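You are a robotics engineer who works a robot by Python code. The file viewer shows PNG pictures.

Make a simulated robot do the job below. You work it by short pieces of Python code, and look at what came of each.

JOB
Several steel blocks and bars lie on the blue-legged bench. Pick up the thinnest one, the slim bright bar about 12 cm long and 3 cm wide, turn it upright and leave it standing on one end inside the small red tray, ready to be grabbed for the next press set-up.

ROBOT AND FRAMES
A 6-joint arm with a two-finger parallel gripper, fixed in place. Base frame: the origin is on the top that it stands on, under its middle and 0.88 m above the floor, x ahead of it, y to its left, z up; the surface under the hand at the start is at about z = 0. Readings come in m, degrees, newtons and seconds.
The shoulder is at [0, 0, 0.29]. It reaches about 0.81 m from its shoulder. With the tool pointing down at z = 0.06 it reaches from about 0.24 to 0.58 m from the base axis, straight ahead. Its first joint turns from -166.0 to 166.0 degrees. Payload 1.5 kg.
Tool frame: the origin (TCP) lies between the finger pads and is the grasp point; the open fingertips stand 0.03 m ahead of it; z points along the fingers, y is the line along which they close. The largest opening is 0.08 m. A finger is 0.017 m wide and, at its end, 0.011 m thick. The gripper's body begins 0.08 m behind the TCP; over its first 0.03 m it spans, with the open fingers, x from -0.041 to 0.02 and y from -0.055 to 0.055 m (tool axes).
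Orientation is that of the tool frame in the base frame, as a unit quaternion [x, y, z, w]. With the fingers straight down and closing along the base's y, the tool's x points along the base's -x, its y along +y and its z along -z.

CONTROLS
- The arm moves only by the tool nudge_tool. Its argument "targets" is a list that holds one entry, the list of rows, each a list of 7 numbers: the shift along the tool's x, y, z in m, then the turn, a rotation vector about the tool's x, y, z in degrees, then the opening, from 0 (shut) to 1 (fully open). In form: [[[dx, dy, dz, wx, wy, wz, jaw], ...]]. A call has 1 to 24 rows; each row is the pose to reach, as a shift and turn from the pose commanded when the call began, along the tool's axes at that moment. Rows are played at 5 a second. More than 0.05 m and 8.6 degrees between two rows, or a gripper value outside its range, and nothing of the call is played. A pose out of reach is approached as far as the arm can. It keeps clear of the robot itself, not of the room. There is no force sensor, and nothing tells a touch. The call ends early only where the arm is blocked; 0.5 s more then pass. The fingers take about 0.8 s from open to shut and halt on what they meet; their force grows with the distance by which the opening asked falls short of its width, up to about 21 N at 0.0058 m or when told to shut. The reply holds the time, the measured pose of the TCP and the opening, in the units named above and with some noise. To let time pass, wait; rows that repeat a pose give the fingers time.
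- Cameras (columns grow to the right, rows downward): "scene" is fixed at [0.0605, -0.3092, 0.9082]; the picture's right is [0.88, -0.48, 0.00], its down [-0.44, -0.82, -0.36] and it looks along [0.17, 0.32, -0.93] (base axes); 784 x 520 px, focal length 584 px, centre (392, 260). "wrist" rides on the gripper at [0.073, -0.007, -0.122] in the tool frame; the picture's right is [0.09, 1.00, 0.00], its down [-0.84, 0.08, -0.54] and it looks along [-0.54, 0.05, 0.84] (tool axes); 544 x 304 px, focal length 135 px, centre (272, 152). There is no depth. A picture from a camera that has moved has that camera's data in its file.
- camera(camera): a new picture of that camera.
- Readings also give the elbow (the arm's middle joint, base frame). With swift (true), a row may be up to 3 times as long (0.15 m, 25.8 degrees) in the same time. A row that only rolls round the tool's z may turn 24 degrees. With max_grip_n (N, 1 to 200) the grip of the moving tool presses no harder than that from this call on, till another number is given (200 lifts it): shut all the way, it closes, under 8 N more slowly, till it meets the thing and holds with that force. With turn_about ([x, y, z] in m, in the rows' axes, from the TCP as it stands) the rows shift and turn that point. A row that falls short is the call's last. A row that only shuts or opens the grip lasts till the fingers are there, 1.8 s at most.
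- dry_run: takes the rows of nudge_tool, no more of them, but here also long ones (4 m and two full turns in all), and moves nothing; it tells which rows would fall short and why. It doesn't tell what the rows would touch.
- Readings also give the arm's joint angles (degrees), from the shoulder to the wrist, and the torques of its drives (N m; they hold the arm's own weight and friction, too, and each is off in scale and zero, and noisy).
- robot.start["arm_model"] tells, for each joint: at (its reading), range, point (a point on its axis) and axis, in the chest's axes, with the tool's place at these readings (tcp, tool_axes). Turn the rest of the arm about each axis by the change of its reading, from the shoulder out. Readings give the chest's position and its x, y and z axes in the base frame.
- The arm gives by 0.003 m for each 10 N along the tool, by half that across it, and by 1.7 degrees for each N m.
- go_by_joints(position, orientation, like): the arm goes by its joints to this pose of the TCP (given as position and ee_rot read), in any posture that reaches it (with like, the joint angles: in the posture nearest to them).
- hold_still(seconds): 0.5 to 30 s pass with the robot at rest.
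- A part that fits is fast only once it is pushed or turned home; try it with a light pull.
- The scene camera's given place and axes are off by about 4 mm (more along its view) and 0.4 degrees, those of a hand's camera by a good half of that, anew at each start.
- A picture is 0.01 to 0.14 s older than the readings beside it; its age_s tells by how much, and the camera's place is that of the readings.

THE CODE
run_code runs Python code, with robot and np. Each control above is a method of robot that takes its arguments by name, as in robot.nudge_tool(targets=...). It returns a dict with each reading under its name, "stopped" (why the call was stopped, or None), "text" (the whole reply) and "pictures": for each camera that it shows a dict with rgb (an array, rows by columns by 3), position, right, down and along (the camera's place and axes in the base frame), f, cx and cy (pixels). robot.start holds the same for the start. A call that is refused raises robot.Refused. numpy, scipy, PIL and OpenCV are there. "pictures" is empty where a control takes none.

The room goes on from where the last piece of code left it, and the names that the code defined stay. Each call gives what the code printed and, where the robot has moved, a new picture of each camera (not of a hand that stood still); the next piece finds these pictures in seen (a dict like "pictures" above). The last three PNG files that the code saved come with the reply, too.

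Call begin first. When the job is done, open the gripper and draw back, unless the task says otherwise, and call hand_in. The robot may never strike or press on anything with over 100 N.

Request:
begin()

```text
The code runs in /workdir/runs/start0.
t: 0.0
position: [0.3597, 0.0598, 0.3652]
ee_rot: [0.0, 1.0, 0.0, 0.0]
gripper_width: 0.08
joint angles: [-9.4, 10.2, 0.0, 84.0, -32.5, 103.6, -23.0]
joint torques: [0.36, -6.53, -0.21, -4.03, 0.0, 0.05, -0.04]
elbow: [0.0834, 0.0149, 0.5788]
chest position: [0.0005, -0.0005, 0.2892]
chest axes: [[1.0, 0.0004, 0.0], [-0.0004, 1.0, 0.0], [0.0, 0.0, 1.0]]
at 0 s; pictures: scene, wrist
```

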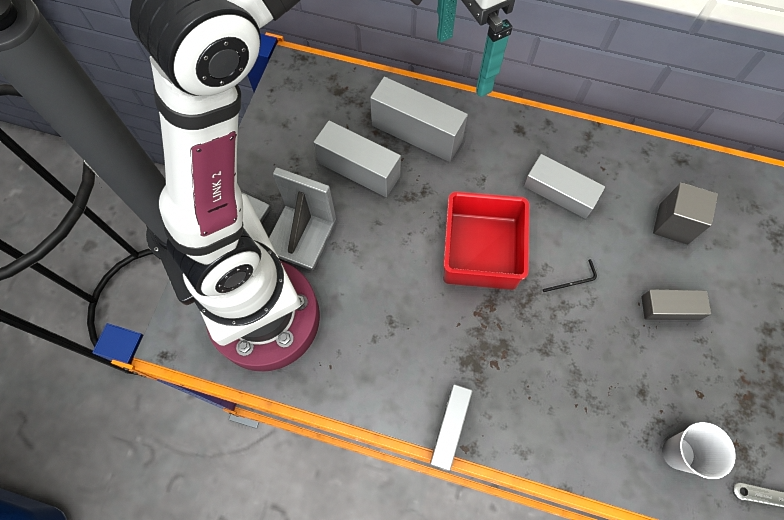

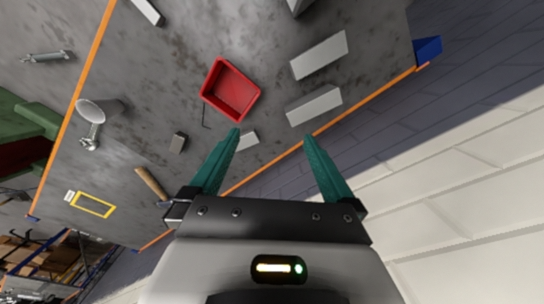

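```python
from PIL import Image
import json
s=robot.start
print(s.keys())
for k,v in s.items():
    if k!='pictures': print(k,v)
for c,p in s['pictures'].items():
    print(c,{k:v for k,v in p.items() if k!='rgb'})
def crop(p,box,scale,name):
    im=Image.fromarray(np.asarray(p['rgb']).astype(np.uint8)).crop(box)
    im=im.resize((im.width*scale,im.height*scale),Image.BICUBIC); im.save(name)
P=s['pictures']
crop(P['scene'],(390,360,520,500),7,'a.png')
crop(P['scene'],(420,130,630,310),5,'b.png')
crop(P['wrist'],(0,0,544,304),3,'c.png')
```

```text
dict_keys(['stopped', 'text', 't', 'position', 'ee_rot', 'gripper_width', 'joint angles', 'joint torques', 'elbow', 'chest position', 'chest axes', 'pictures', 'arm_model'])
stopped None
text t: 0.0
position: [0.3597, 0.0598, 0.3652]
ee_rot: [0.0, 1.0, 0.0, 0.0]
gripper_width: 0.08
joint angles: [-9.4, 10.2, 0.0, 84.0, -32.5, 103.6, -23.0]
joint torques: [0.36, -6.53, -0.21, -4.03, 0.0, 0.05, -0.04]
elbow: [0.0834, 0.0149, 0.5788]
chest position: [0.0005, -0.0005, 0.2892]
chest axes: [[1.0, 0.0004, 0.0], [-0.0004, 1.0, 0.0], [0.0, 0.0, 1.0]]
t 0.0
position [0.3597, 0.0598, 0.3652]
ee_rot [0.0, 1.0, 0.0, 0.0]
gripper_width 0.08
joint angles [-9.4, 10.2, 0.0, 84.0, -32.5, 103.6, -23.0]
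joint torques [0.36, -6.53, -0.21, -4.03, 0.0, 0.05, -0.04]
elbow [0.0834, 0.0149, 0.5788]
chest position [0.0005, -0.0005, 0.2892]
chest axes [[1.0, 0.0004, 0.0], [-0.0004, 1.0, 0.0], [0.0, 0.0, 1.0]]
arm_model {'at': [-9.42, 10.18, 0.0, 83.97, -32.47, 103.6, -22.96], 'range': [[-164.0, 164.0], [-84.0, 118.0], [0.0, 0.0], [2.0, 147.0], [-164.0, 164.0], [-164.0, 164.0], [-172.0, 172.0]], 'point': [[0.0, 0.0, -0.1], [0.0, 0.0, 0.0], [0.0157, 0.0026, 0.0886], [0.0814, 0.0135, 0.29], [0.1717, 0.0285, 0.3134], [0.3591, 0.0596, 0.2997], [0.3592, 0.0595, 0.2297]], 'axis': [[0.0, 0.0, -1.0], [-0.1637, 0.9865, 0.0], [0.0, 0.0, 0.0], [-0.1637, 0.9865, 0.0], [0.9839, 0.1632, -0.0724], [0.3394, 0.7968, -0.4999], [0.0015, -0.0003, -1.0]], 'slides': [False, False, False, False, False, False, False], 'tcp': [0.3594, 0.0595, 0.0747], 'tool_axes': [[-1.0, 0.0011, -0.0015], [0.0011, 1.0, -0.0003], [0.0015, -0.0003, -1.0]]}
scene {'position': array([ 0.0605, -0.3092,  0.9082]), 'right': array([ 0.8795, -0.476 ,  0.    ]), 'down': array([-0.4443, -0.821 , -0.3585]), 'along': array([ 0.1706,  0.3153, -0.9335]), 'f': 583.7, 'cx': 392.0, 'cy': 260.0, 'age_s': 0.022}
wrist {'position': array([0.2876, 0.0525, 0.4853]), 'right': array([-8.97e-02,  9.96e-01, -8.00e-04]), 'down': array([0.8359, 0.0757, 0.5437]), 'along': array([ 0.5416,  0.0481, -0.8393]), 'f': 134.8, 'cx': 272.0, 'cy': 152.0, 'age_s': 0.037}
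at 0 s; pictures: a.png, b.png, c.png
```

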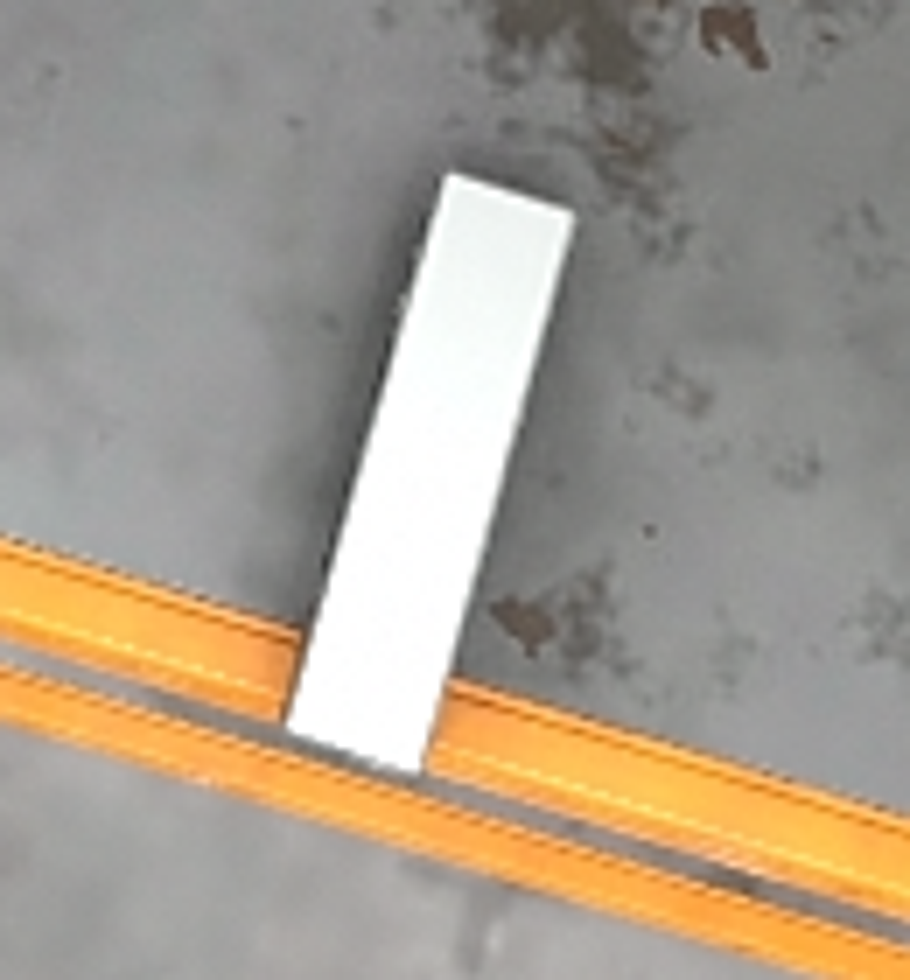

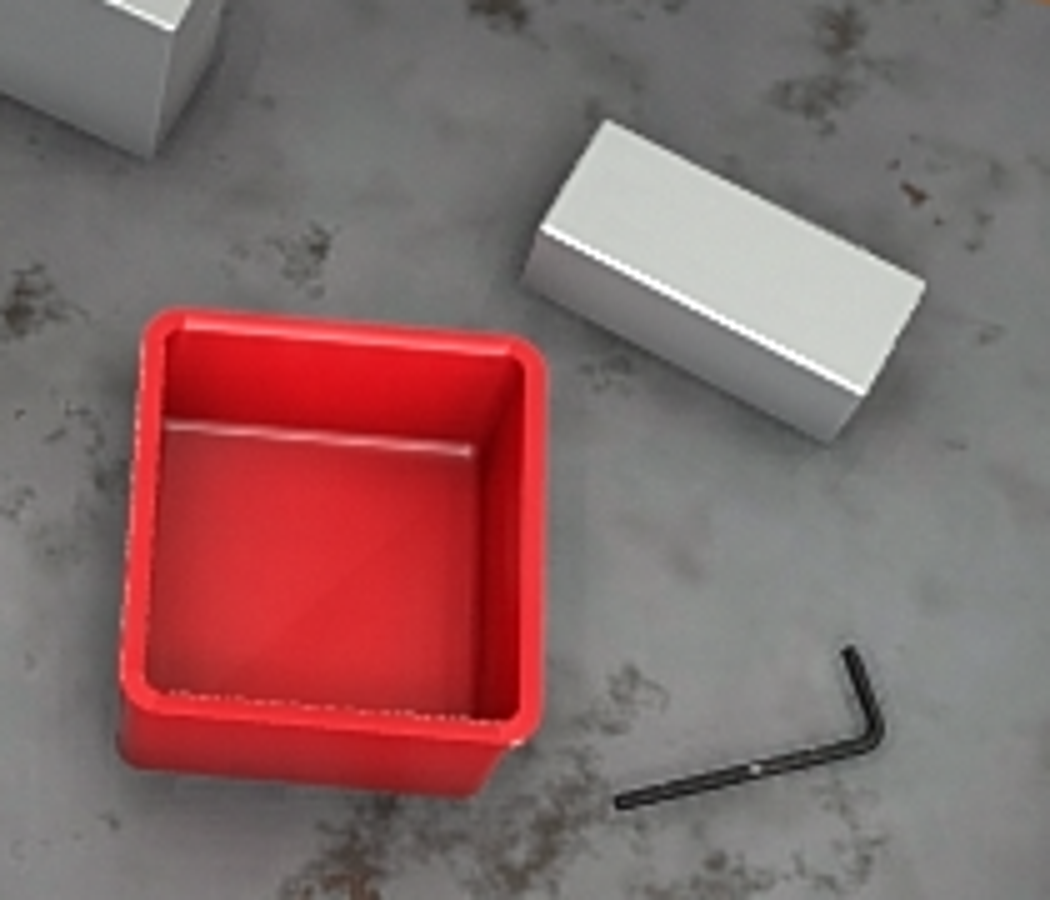

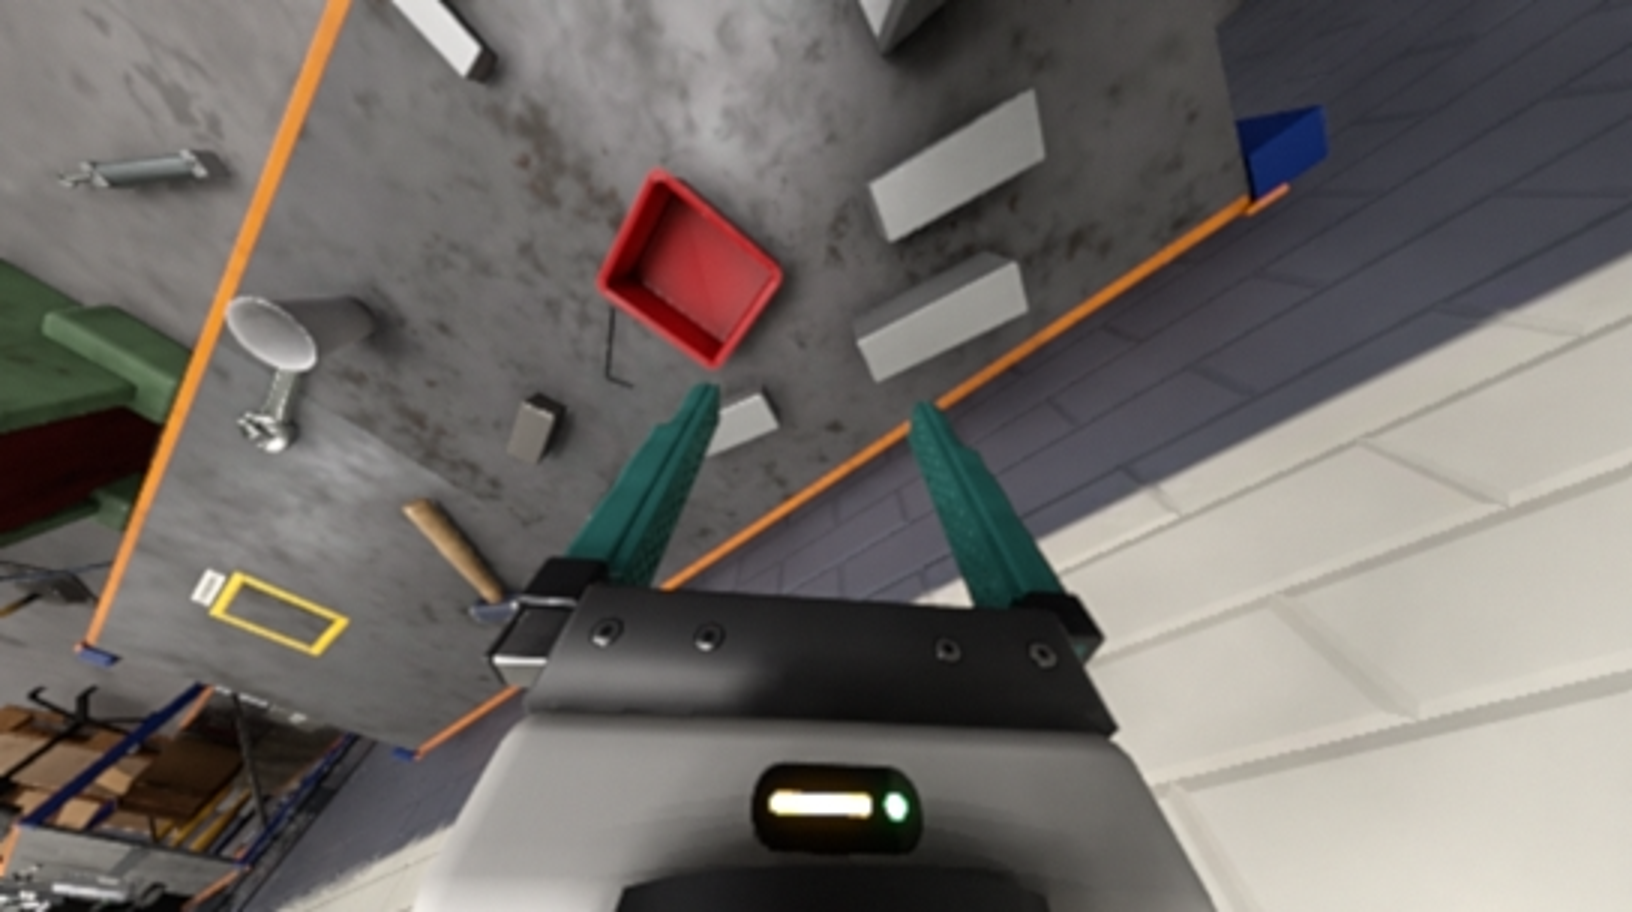

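```python
from scipy.spatial.transform import Rotation as Rot
np.set_printoptions(precision=4,suppress=True,linewidth=150)
def ray(p,u,v):
    d=p['along']+p['right']*(u-p['cx'])/p['f']+p['down']*(v-p['cy'])/p['f']
    return np.array(p['position']),d/np.linalg.norm(d)
def onz(p,u,v,z):
    o,d=ray(p,u,v); return o+d*(z-o[2])/d[2]
def proj(p,X):
    d=np.array(X)-p['position']; w=d@p['along']
    return np.array([p['cx']+p['f']*(d@p['right'])/w,p['cy']+p['f']*(d@p['down'])/w])
def tri(*obs):
    A=np.zeros((3,3));b=np.zeros(3)
    for p,u,v in obs:
        o,d=ray(p,u,v); M=np.eye(3)-np.outer(d,d); A+=M;b+=M@o
    X=np.linalg.solve(A,b)
    return X,[np.round(proj(p,X)-[u,v],1) for p,u,v in obs]
S0=P['scene'];W0=P['wrist']
bar_px=[(453.9,384.6),(472,390.3),(449.9,470.4),(430.9,464.4)]
for z in (0.02,0.03):
    c=np.array([onz(S0,*q,z) for q in bar_px]); print(z,c,np.linalg.norm(c-np.roll(c,1,0),axis=1))
print(tri((S0,453.9,384.6),(W0,483/3,47/3)))
print(tri((S0,472,390.3),(W0,464/3,77/3)))
# tray rim
ts=[(420+150/5,130+310/5),(420+545/5,130+340/5),(420+538/5,130+742/5),(420+122/5,130+703/5)]
tw=[(783/3,272/3),(716/3,368/3),(597/3,285/3),(657/3,168/3)]
for a,b in zip(ts,tw): print(tri((S0,*a),(W0,*b)))
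print('tray bottom',onz(S0,420+122/5,130+765/5,0),onz(S0,420+478/5,130+797/5,0))
for n,q in dict(edge1=(135,360),edge2=(650,515),far1=(280,42),far2=(780,165),cup=(680,455),blk=(677,315),blk2=(680,235),blk3=(560,205),ang=(305,265),ang2=(335,222),b4=(385,196),b5=(450,160),allen=(545,290),allen2=(595,275)).items(): print(n,onz(S0,*q,0))
```

```text
0.02 [[ 0.2091 -0.2304  0.02  ]
 [ 0.2287 -0.2507  0.02  ]
 [ 0.1421 -0.3325  0.02  ]
 [ 0.1223 -0.3125  0.02  ]] [0.1195 0.0282 0.1191 0.0282]
0.03 [[ 0.2075 -0.2313  0.03  ]
 [ 0.2268 -0.2513  0.03  ]
 [ 0.1412 -0.3322  0.03  ]
 [ 0.1216 -0.3125  0.03  ]] [0.1182 0.0278 0.1178 0.0279]
(array([ 0.2099, -0.2309,  0.0208]), [array([ 0.6, -0. ]), array([ 0.1, -0.4])])
(array([ 0.2298, -0.2516,  0.0232]), [array([ 1.2, -0.1]), array([ 0.1, -0.8])])
(array([0.3492, 0.0278, 0.0808]), [array([ 0.8, -0.1]), array([ 0.2, -0.5])])
(array([ 0.4522, -0.0394,  0.0773]), [array([-1. ,  0.5]), array([-0.1,  0.6])])
(array([ 0.3799, -0.1506,  0.0708]), [array([-0.3,  0.1]), array([-0. ,  0.2])])
(array([ 0.2786, -0.0807,  0.0702]), [array([ 2. , -0.2]), array([ 0.4, -1.3])])
tray bottom [ 0.2829 -0.079   0.    ] [ 0.3797 -0.1439  0.    ]
edge1 [-0.2067  0.0415  0.    ]
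edge2 [ 0.3648 -0.5206  0.    ]
far1 [0.2511 0.5009 0.    ]
far2 [ 0.9193 -0.1717 -0.    ]
cup [ 0.4538 -0.4763  0.    ]
blk [ 0.5846 -0.304   0.    ]
blk2 [ 0.6773 -0.1948 -0.    ]
blk3 [ 0.5305 -0.0511  0.    ]
ang [0.0951 0.0585 0.    ]
ang2 [0.1739 0.1051 0.    ]
b4 [0.2725 0.1083 0.    ]
b5 [0.4084 0.1164 0.    ]
allen [ 0.4214 -0.1677  0.    ]
allen2 [ 0.5085 -0.1853  0.    ]
at 0 s; pictures: none, as the robot has not moved
```

```python
from scipy.optimize import least_squares
from scipy.spatial.transform import Slerp
AM=s['arm_model']; CH=np.array([0,0,0.29])
def fk(q,pts=False):
    R=np.eye(3);t=np.zeros(3);out=[]
    for i in range(7):
        a=np.array(AM['axis'][i]);p=np.array(AM['point'][i])
        out.append(R@p+t+CH)
        if np.linalg.norm(a)<.5: continue
        Ri=Rot.from_rotvec(a/np.linalg.norm(a)*np.radians(q[i]-AM['at'][i])).as_matrix()
        t=t+R@(p-Ri@p);R=R@Ri
    T=R@np.array(AM['tcp'])+t+CH; Rt=R@np.array(AM['tool_axes']).T
    return (T,Rt,out) if pts else (T,Rt)
idx=[0,1,3,4,5,6]
def ik(p,R,q0):
    def f(x):
        q=np.zeros(7);q[idx]=x;T,Rt=fk(q)
        return np.r_[T-p,0.2*Rot.from_matrix(Rt@R.T).as_rotvec()]
    r=least_squares(f,np.array(q0)[idx]);q=np.zeros(7);q[idx]=r.x
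    return q,np.linalg.norm(r.fun)
def toolR(head,tilt):
    # head: azimuth of tool x when pointing straight down; tilt>0: fingers lean toward that azimuth
    h=np.array([np.cos(np.radians(head)),np.sin(np.radians(head)),0]);up=np.array([0,0,1.])
    c,sn=np.cos(np.radians(tilt)),np.sin(np.radians(tilt))
    z=-up*c+h*sn;x=h*c+up*sn
    return np.c_[x,np.cross(z,x),z]
def path(p0,R0,p1,R1,n):
    sl=Slerp([0,1],Rot.from_matrix([R0,R1]))
    return [(p0+(p1-p0)*t,sl(t).as_matrix()) for t in np.linspace(0,1,n+1)[1:]]
def sim(wps,q):
    for a,b in zip(wps[:-1],wps[1:]):
        for p,R in path(*a,*b,10): q,e=ik(p,R,q)
        print(np.round(b[0],3),np.round(q,1),round(e,4),'elbow',fk(q,1)[2][3],'wrist',fk(q,1)[2][5])
    return q
A=np.array
for head,sg in ((223.4,1),(43.4,-1)):
    print(head)
    sim([(A(s['position']),toolR(180,0)),(A([.2,-.26,.2]),toolR(head,0)),(A([.19,-.267,.1]),toolR(head,45*sg)),(A([.19,-.267,.028]),toolR(head,45*sg)),(A([.22,-.23,.2]),toolR(head,45*sg)),(A([.25,-.2,.2]),toolR(head,0)),(A([.3,-.15,.2]),toolR(head,-45*sg)),(A([.355,-.075,.2]),toolR(head+14,-45*sg)),(A([.355,-.075,.08]),toolR(head+14,-45*sg))],s['joint angles'])
crop(S0,(0,0,392,400),3,'a.png')
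```

```text
223.4
[ 0.2  -0.26  0.2 ] [  52.4   11.9    0.   117.   -16.    59.8 -111.9] 0.0 elbow [ 0.0556 -0.0723  0.5774] wrist [ 0.2001 -0.26    0.425 ]
[ 0.19  -0.267  0.1  ] [ 27.3  38.4   0.  119.3 -71.7  65.2 -43.5] 0.0 elbow [ 0.1863 -0.0962  0.5067] wrist [ 0.3056 -0.1576  0.2591]
[ 0.19  -0.267  0.028] [ 27.3  51.4   0.  115.9 -75.9  58.8 -31.3] 0.0 elbow [ 0.225  -0.1161  0.4537] wrist [ 0.3056 -0.1576  0.1871]
[ 0.22 -0.23  0.2 ] [ 19.8  24.3   0.  114.8 -66.2  84.2 -62.5] 0.0 elbow [ 0.1418 -0.051   0.5512] wrist [ 0.3356 -0.1206  0.359 ]
[ 0.25 -0.2   0.2 ] [ 38.6  10.6   0.  118.8 -15.9  59.2 -97.9] 0.0 elbow [ 0.0661 -0.0528  0.5794] wrist [ 0.2501 -0.1999  0.425 ]
[ 0.3  -0.15  0.2 ] [  54.6   18.8    0.   124.    34.8   70.2 -155.5] 0.0 elbow [ 0.0726 -0.102   0.5643] wrist [ 0.1845 -0.2593  0.3592]
[ 0.355 -0.075  0.2  ] [  37.8   22.     0.   118.7   35.5   70.  -152.3] 0.0 elbow [ 0.1109 -0.086   0.5569] wrist [ 0.2694 -0.209   0.3592]
[ 0.355 -0.075  0.08 ] [  37.8   41.6    0.   119.4   52.1   58.  -170.4] 0.0 elbow [ 0.1752 -0.1359  0.4943] wrist [ 0.2694 -0.2091  0.2391]
43.4
[ 0.2  -0.26  0.2 ] [ 52.4  11.9   0.  117.  -16.   59.8  68.1] 0.0 elbow [ 0.0556 -0.0722  0.5774] wrist [ 0.2    -0.2599  0.425 ]
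[ 0.19  -0.267  0.1  ] [ 27.3  38.3   0.  119.3 -71.7  65.1 136.5] 0.0 elbow [ 0.1862 -0.0961  0.5067] wrist [ 0.3055 -0.1576  0.2591]
[ 0.19  -0.267  0.028] [ 27.3  51.4   0.  116.  -75.9  58.8 148.7] 0.0 elbow [ 0.2249 -0.1161  0.4538] wrist [ 0.3055 -0.1576  0.1871]
[ 0.22 -0.23  0.2 ] [ 19.8  24.3   0.  114.9 -66.2  84.2 117.5] 0.0 elbow [ 0.1417 -0.051   0.5512] wrist [ 0.3355 -0.1206  0.3591]
[ 0.25 -0.2   0.2 ] [ 38.6  10.6   0.  118.8 -15.8  59.2  82.1] 0.0 elbow [ 0.066  -0.0528  0.5794] wrist [ 0.25   -0.1999  0.425 ]
[ 0.3  -0.15  0.2 ] [ 54.6  18.8   0.  124.   34.9  70.2  24.5] 0.0 elbow [ 0.0726 -0.102   0.5643] wrist [ 0.1844 -0.2593  0.3591]
[ 0.355 -0.075  0.2  ] [ 37.8  22.    0.  118.7  35.5  70.   27.7] 0.0 elbow [ 0.1109 -0.086   0.5569] wrist [ 0.2693 -0.209   0.3591]
[ 0.355 -0.075  0.08 ] [ 37.8  41.6   0.  119.4  52.1  57.9   9.6] 0.0 elbow [ 0.1752 -0.1359  0.4943] wrist [ 0.2693 -0.209   0.2391]
at 0 s; pictures: a.png
```

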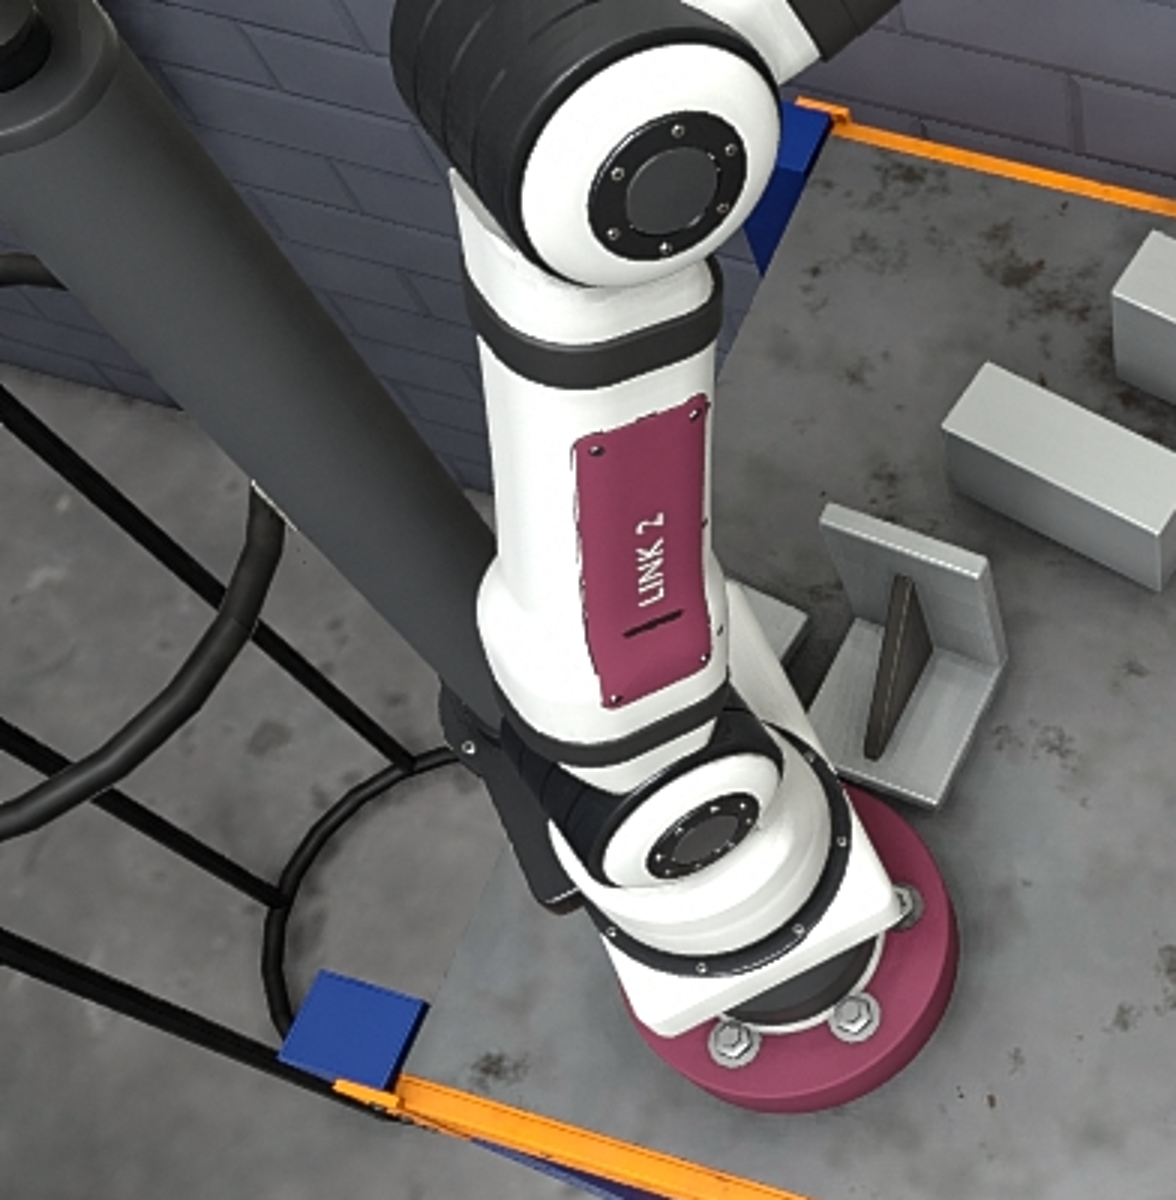

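```python
cmd=[A([0.36,0.06,0.365]),toolR(180,0)]; jaw=1.0; last=s
def meas(r=None):
    r=r or last
    return A(r['position']),Rot.from_quat(r['ee_rot']).as_matrix()
def rows_for(wps,j):
    p0,R0=cmd
    return [[*map(float,R0.T@(p-p0)),*map(float,np.degrees(Rot.from_matrix(R0.T@R).as_rotvec())),float(j)] for p,R in wps]
def report(r):
    p,R=meas(r)
    print('t',r['t'],'pos',p,'err mm',np.round((p-cmd[0])*1000,1),'rot err',np.round(np.degrees(Rot.from_matrix(R@cmd[1].T).as_rotvec()),2),'w',r['gripper_width'],'stopped',r['stopped'])
    print('   q',r['joint angles'],'tau',r['joint torques'])
def go(p,R=None,j=None,step=0.025,astep=5,ease=True,**kw):
    global cmd,jaw,last
    p=A(p,float);R=cmd[1] if R is None else R
    if j is not None: jaw=j
    d=np.linalg.norm(p-cmd[0]);a=np.degrees(Rot.from_matrix(R@cmd[1].T).magnitude())
    n=max(1,int(np.ceil(max(d/step,a/astep)*(1.3 if ease else 1))))
    ts=np.linspace(0,1,n+1)[1:]
    if ease: ts=0.5*ts+0.5*(1-np.cos(np.pi*ts))/2
    sl=Slerp([0,1],Rot.from_matrix([cmd[1],R]));p0=cmd[0].copy()
    w=[(p0+(p-p0)*t,sl(min(t,1)).as_matrix()) for t in ts]
    for i in range(0,n,24):
        c=w[i:i+24]
        last=robot.nudge_tool(targets=[rows_for(c,jaw)],**kw)
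        cmd=[c[-1][0],c[-1][1]]
        if last['stopped']:
            print('STOPPED',last['text']);break
    report(last);return last
def snap(c): return robot.camera(camera=c)['pictures'][c]
go([.22,-.24,.22],toolR(223.4,0),step=.03)
print(last['text'])
W1=snap('wrist');S1=snap('scene')
crop(W1,(0,0,544,304),3,'a.png')
```

```text
t 3.6 pos [ 0.2197 -0.2403  0.2199] err mm [-0.3 -0.3 -0.1] rot err [0.06 0.15 0.14] w 0.08 stopped None
   q [47.7, 9.5, 0.0, 115.4, -17.4, 64.6, -108.8] tau [0.03, -6.3, -0.21, -3.57, -0.03, -0.07, 0.03]
t: 3.6
position: [0.2197, -0.2403, 0.2199]
ee_rot: [-0.371, 0.929, 0.001, -0.001]
gripper_width: 0.08
joint angles: [47.7, 9.5, 0.0, 115.4, -17.4, 64.6, -108.8]
joint torques: [0.03, -6.3, -0.21, -3.57, -0.03, -0.07, 0.03]
elbow: [0.0521, -0.0623, 0.5796]
joints allow a turn about the tool's z of: [280.0, -60.0]
chest position: [0.0005, -0.0005, 0.2892]
chest axes: [[1.0, 0.0, 0.0], [0.0, 1.0, 0.0], [0.0, 0.0, 1.0]]
at 4 s; pictures: scene, wrist, a.png
```

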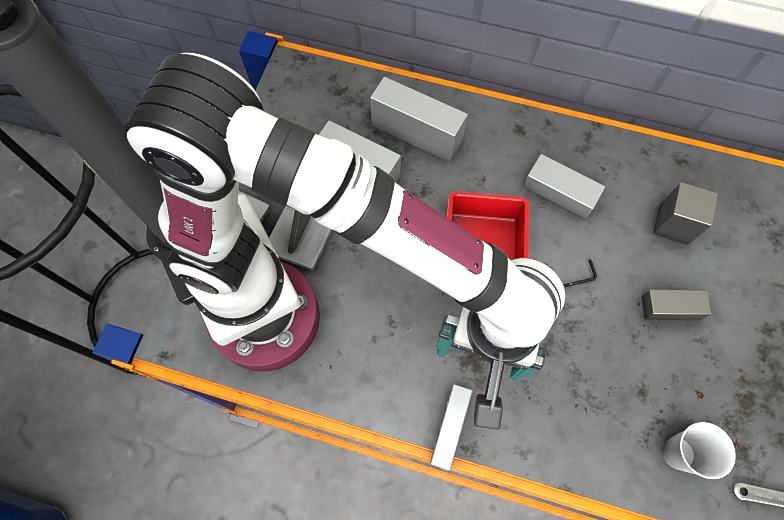

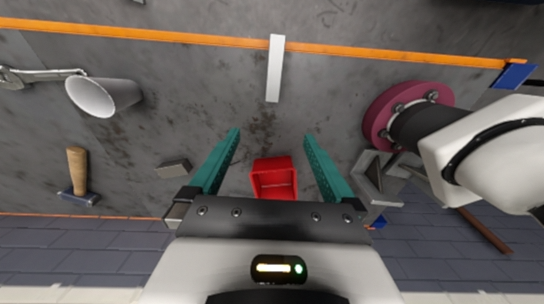

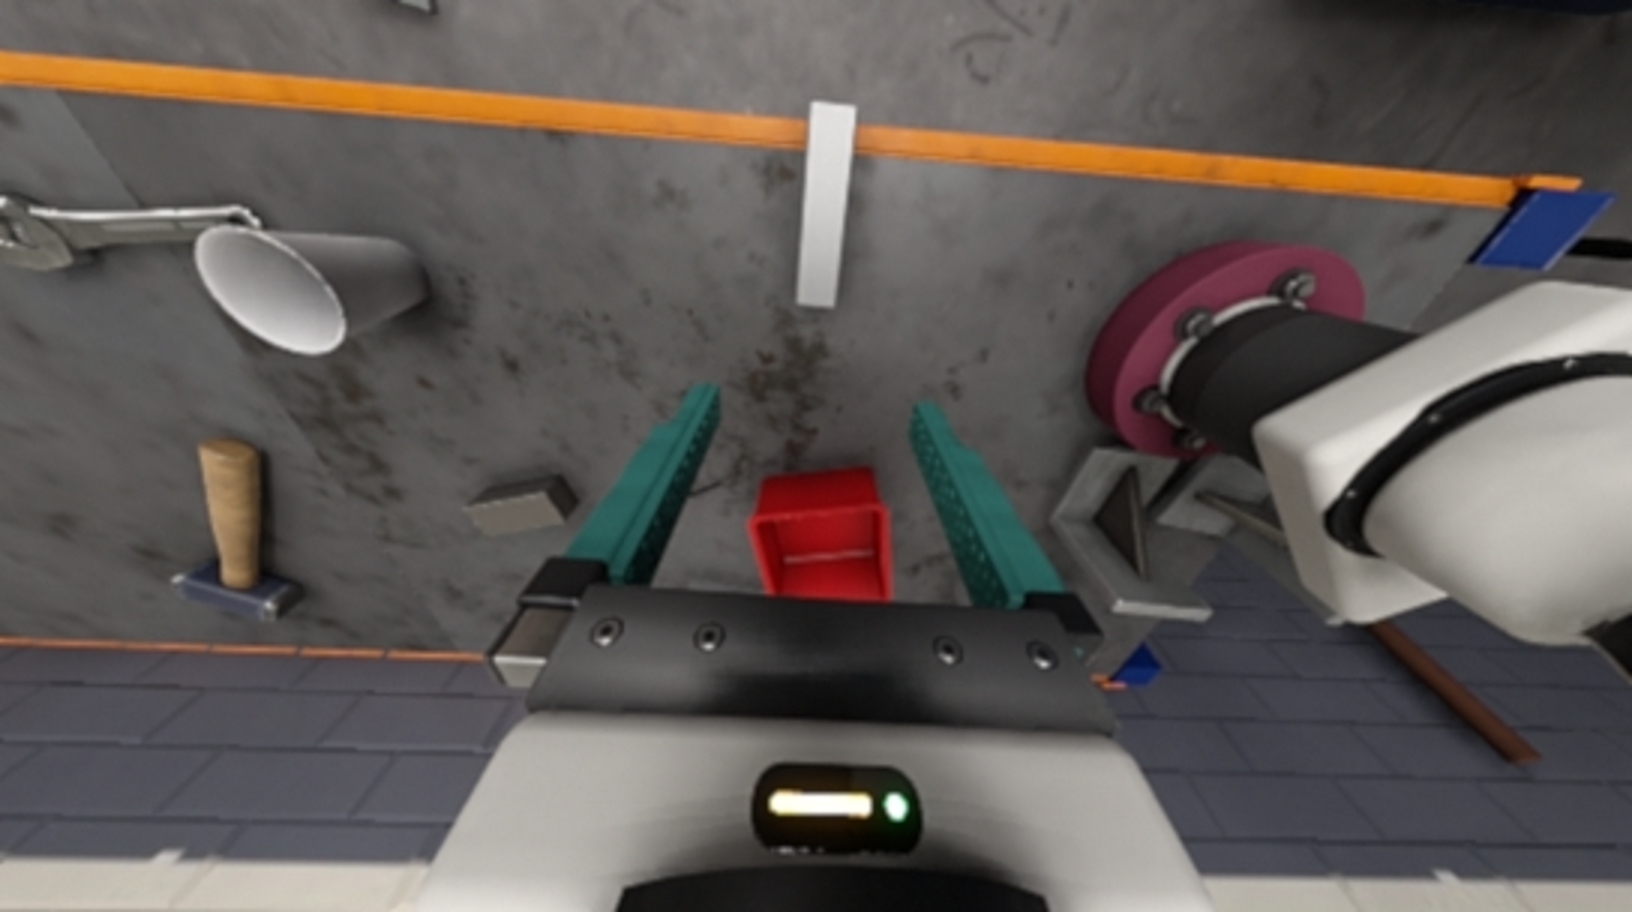

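```python
ax=A([np.cos(np.radians(43.4)),np.sin(np.radians(43.4)),0]); sd=A([ax[1],-ax[0],0]); up=A([0,0,1.])
C=A([.176,-.282,0])
go(C+sd*0.09+ax*0.04+up*0.09,toolR(223.4,15))
W2=snap('wrist')
go(C+ax*0.08+up*0.10,toolR(223.4,45))
W3=snap('wrist')
crop(W2,(222,0,422,160),7,'a.png');crop(W3,(172,30,372,190),7,'b.png')
```

```text
t 5.8 pos [ 0.2658 -0.3199  0.0895] err mm [-1.1  0.  -0.5] rot err [-0.1  -0.09 -0.3 ] w 0.08 stopped None
   q [42.1, 39.4, 0.0, 100.9, -35.4, 50.0, -81.6] tau [0.25, -9.32, -0.54, -2.85, -0.16, 0.01, 0.0]
t 7.9 pos [ 0.2336 -0.2289  0.0999] err mm [-0.5 -1.9 -0.1] rot err [-0.4  -0.36  0.13] w 0.08 stopped None
   q [18.7, 40.7, 0.0, 113.6, -65.9, 70.8, -45.3] tau [0.72, -7.81, -0.31, -2.15, -0.16, 0.5, -0.02]
at 8 s; pictures: scene, wrist, a.png, b.png
```

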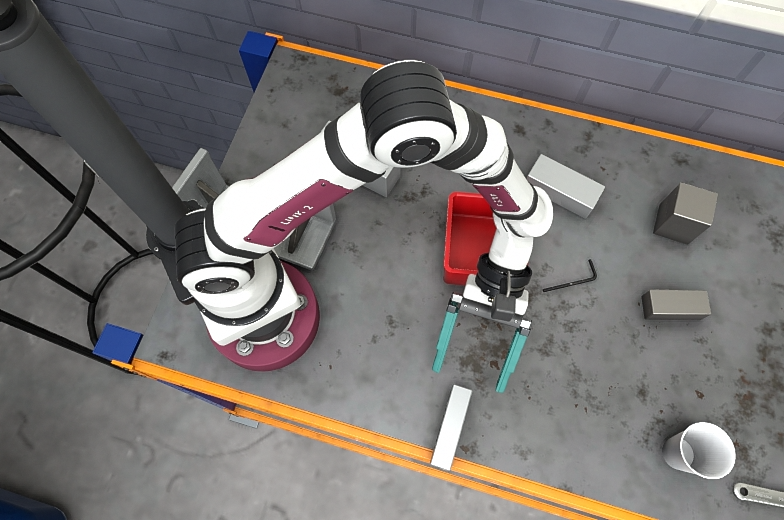

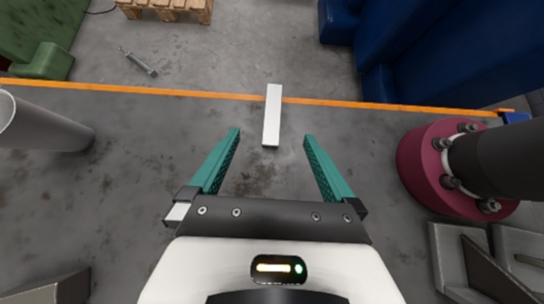

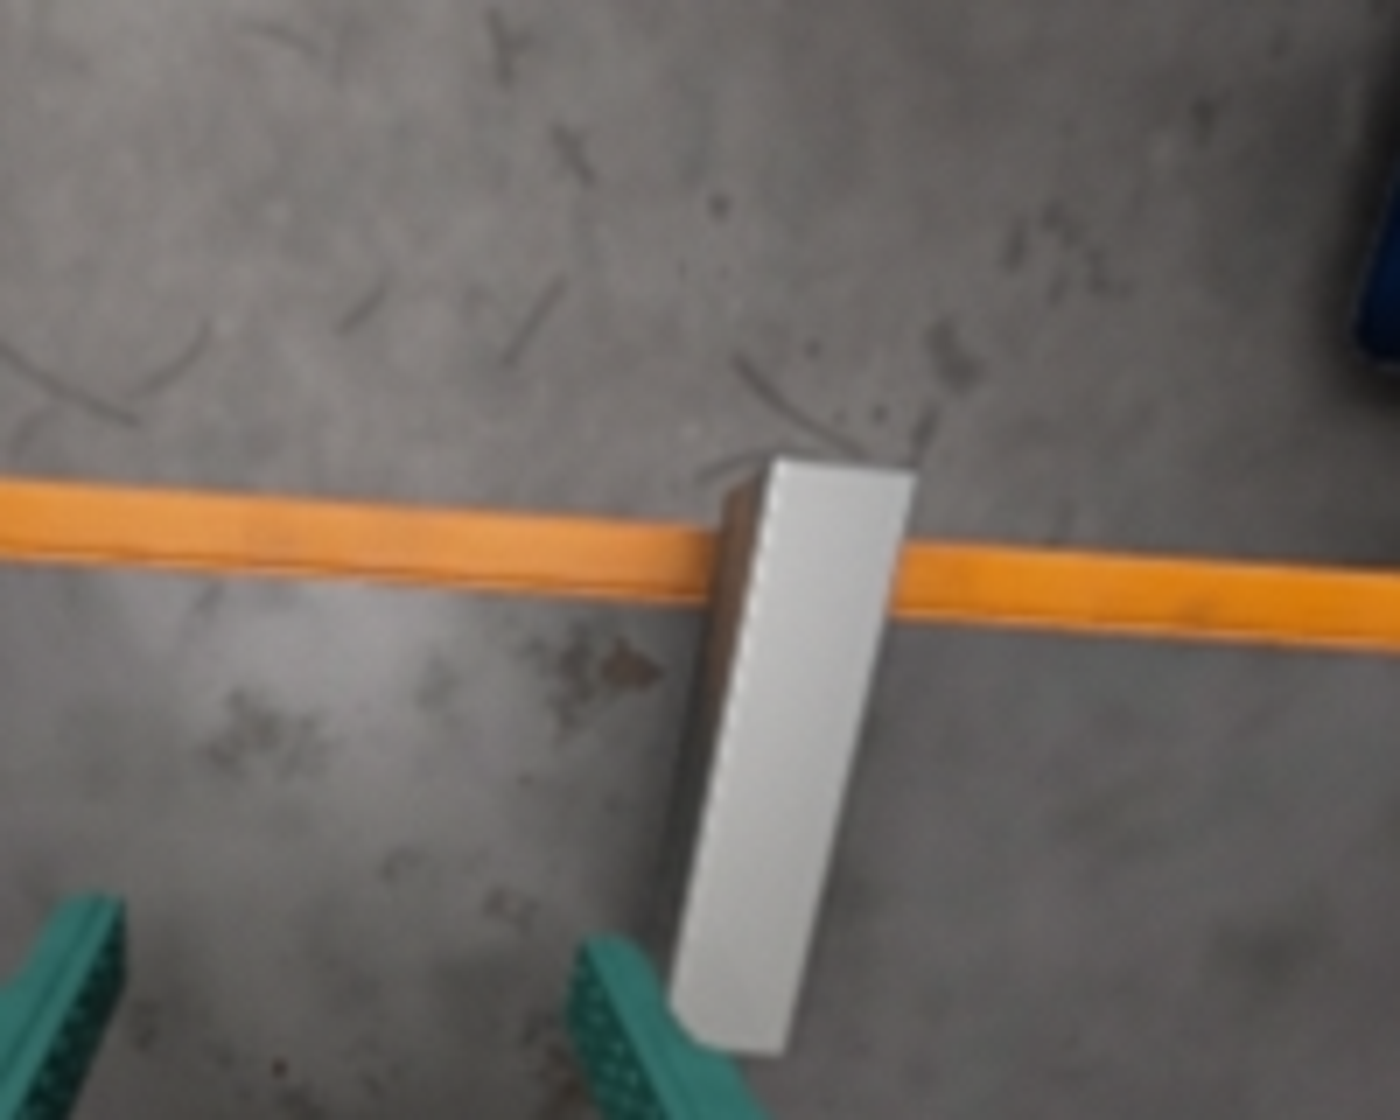

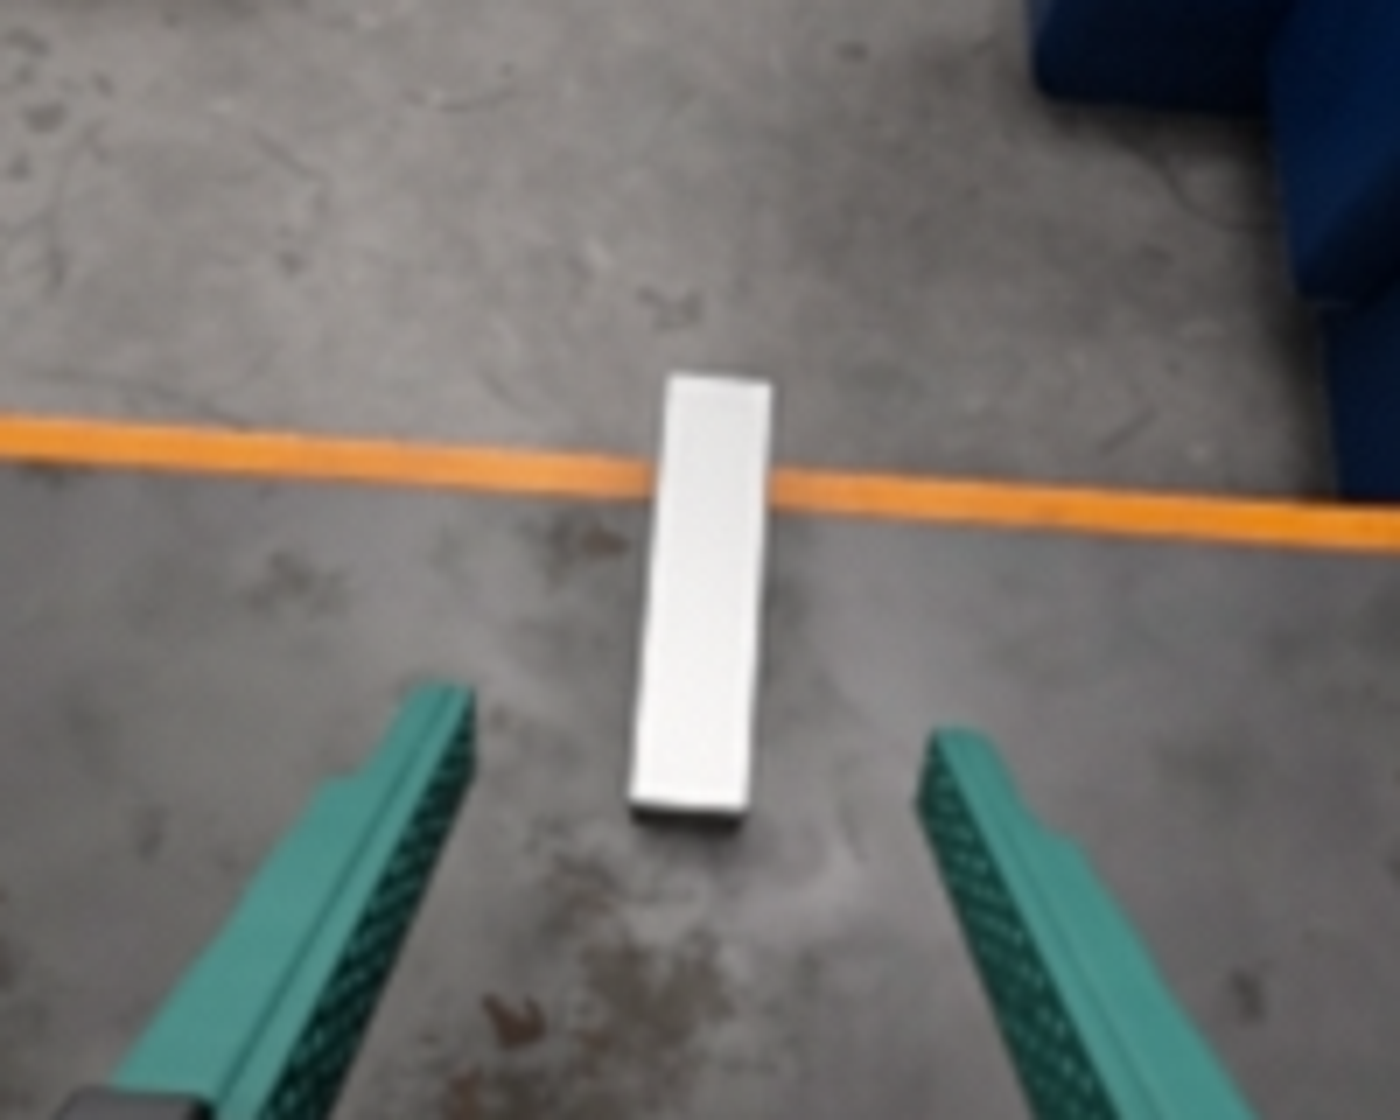

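```python
obs={'nr':[(W3,172+749/7,30+808/7),(W2,222+783/7,1057/7),(W1,834/3,308/3),(W0,483/3,47/3),(S0,453.9,384.6)],
'nl':[(W3,172+630/7,30+801/7),(W1,797/3,304/3),(W0,464/3,77/3),(S0,472,390.3)],
'fl':[(W3,172+669/7,30+373/7),(W2,222+776/7,457/7),(W1,811/3,101/3),(S0,449.9,470.4)],
'fr':[(W3,172+772/7,30+383/7),(W2,222+916/7,472/7),(W1,856/3,105/3),(S0,430.9,464.4)]}
K={}
for k,o in obs.items():
    X,e=tri(*o);K[k]=X;print(k,X,e, tri(*o[:-1])[0])
c=sum(K.values())/4;d=(K['nr']+K['nl']-K['fl']-K['fr'])/2
print(c,np.linalg.norm(d),np.degrees(np.arctan2(d[1],d[0])),np.linalg.norm(K['nr']-K['nl']),np.linalg.norm(K['fr']-K['fl']))
for z in (0,-.003,.003): print(z,proj(W2,[*K['fl'][:2],z]),(222+725/7,495/7))
# rust spot on bench
print(tri((S0,390+522/7,360+622/7),(W2,222+630/7,668/7),(W3,172+603/7,30+542/7)))
print(tri((S0,390+728/7,360+32/7),(W3,172+515/7,30+1022/7)))
# finger tips in the tool frame
p,R=meas()
for X in ([.0085,.04,.03],[.0085,-.04,.03],[-.0085,.04,.03],[-.0085,-.04,.03]): print(X,(proj(W3,p+R@A(X))-[172,30])*7)
```

```text
nr [ 0.2088 -0.2326  0.0208] [array([0. , 2.3]), array([0.6, 0.8]), array([-0.1, -0.7]), array([-0.8, -1.1]), array([0.6, 1.3])] [ 0.2088 -0.2332  0.0206]
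nl [ 0.2286 -0.2525  0.0245] [array([-0.1,  1.7]), array([-0.1,  0.1]), array([-0.8, -1.7]), array([0.9, 0.7])] [ 0.2287 -0.2532  0.0237]
fl [ 0.1426 -0.3335  0.0212] [array([-0.1,  0.7]), array([1.3, 0.6]), array([-0.2, -0.9]), array([0.7, 0.5])] [ 0.1429 -0.3338  0.0215]
fr [ 0.1232 -0.3139  0.0201] [array([0.2, 0.8]), array([1.1, 0.3]), array([ 0. , -0.8]), array([1.1, 0.6])] [ 0.1239 -0.3144  0.0211]
[ 0.1758 -0.2831  0.0217] 0.11815053335802427 43.42037156145924 0.02827159500087236 0.02759886049834691
0 [327.508   70.2348] (325.57142857142856, 70.71428571428571)
-0.003 [326.6809  70.7779] (325.57142857142856, 70.71428571428571)
0.003 [328.3593  69.6758] (325.57142857142856, 70.71428571428571)
(array([ 0.1789, -0.3194, -0.0019]), [array([0.8, 1.1]), array([0.9, 0.4]), array([0.1, 0.4])])
(array([ 0.2783, -0.234 ,  0.022 ]), [array([0.4, 0.1]), array([ 0.4, -0. ])])
[0.0085, 0.04, 0.03] [937.1446 709.4802]
[0.0085, -0.04, 0.03] [469.242  668.8963]
[-0.0085, 0.04, 0.03] [915.83   795.2501]
[-0.0085, -0.04, 0.03] [473.0785 758.9214]
at 8 s; pictures: none, as the robot has not moved
```

```python
C=A([.176,-.2828,0])
G=C+ax*0.019
go(G+ax*.015+up*0.06,toolR(223.4,45),j=0.8,step=.015)
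go(G+up*0.040,step=.008)
W4=snap('wrist');S4=snap('scene')
crop(W4,(172,30,372,190),7,'a.png');crop(S4,(390,330,540,490),6,'b.png')
for k in K: print(k,(proj(W4,K[k])-[172,30])*7)
for q in (200,210,220,230): print(q,np.round(ik(A([.355,-.07,.085]),toolR(q,-45),[37,41,0,119,52,58,-160])[0],1))
```

```text
t 9.6 pos [ 0.1984 -0.2604  0.0581] err mm [-2.3 -1.  -1.9] rot err [0.04 0.09 0.03] w 0.064 stopped None
   q [25.6, 46.3, 0.0, 116.4, -72.4, 62.3, -37.2] tau [-0.25, -8.78, -0.21, -1.46, -0.25, 0.41, 0.0]
t 10.8 pos [ 0.1894 -0.2695  0.0394] err mm [-0.4  0.2 -0.6] rot err [0.   0.18 0.01] w 0.064 stopped None
   q [27.9, 49.4, 0.0, 116.5, -75.8, 59.6, -33.3] tau [0.33, -8.54, -0.17, -1.4, -0.19, 0.45, 0.04]
nr [ 765.4808 1099.2581]
nl [ 587.6663 1092.544 ]
fl [648.9618 431.3963]
fr [796.5715 447.0797]
200 [  31.2   34.1    0.   142.3  112.7   49.9 -188.9]
210 [  34.5   35.2    0.   137.3   95.2   49.1 -182.7]
220 [  36.4   36.8    0.   131.5   78.2   50.6 -176.6]
230 [  37.2   38.8    0.   125.2   62.8   54.2 -172. ]
at 11 s; pictures: scene, wrist, a.png, b.png
```

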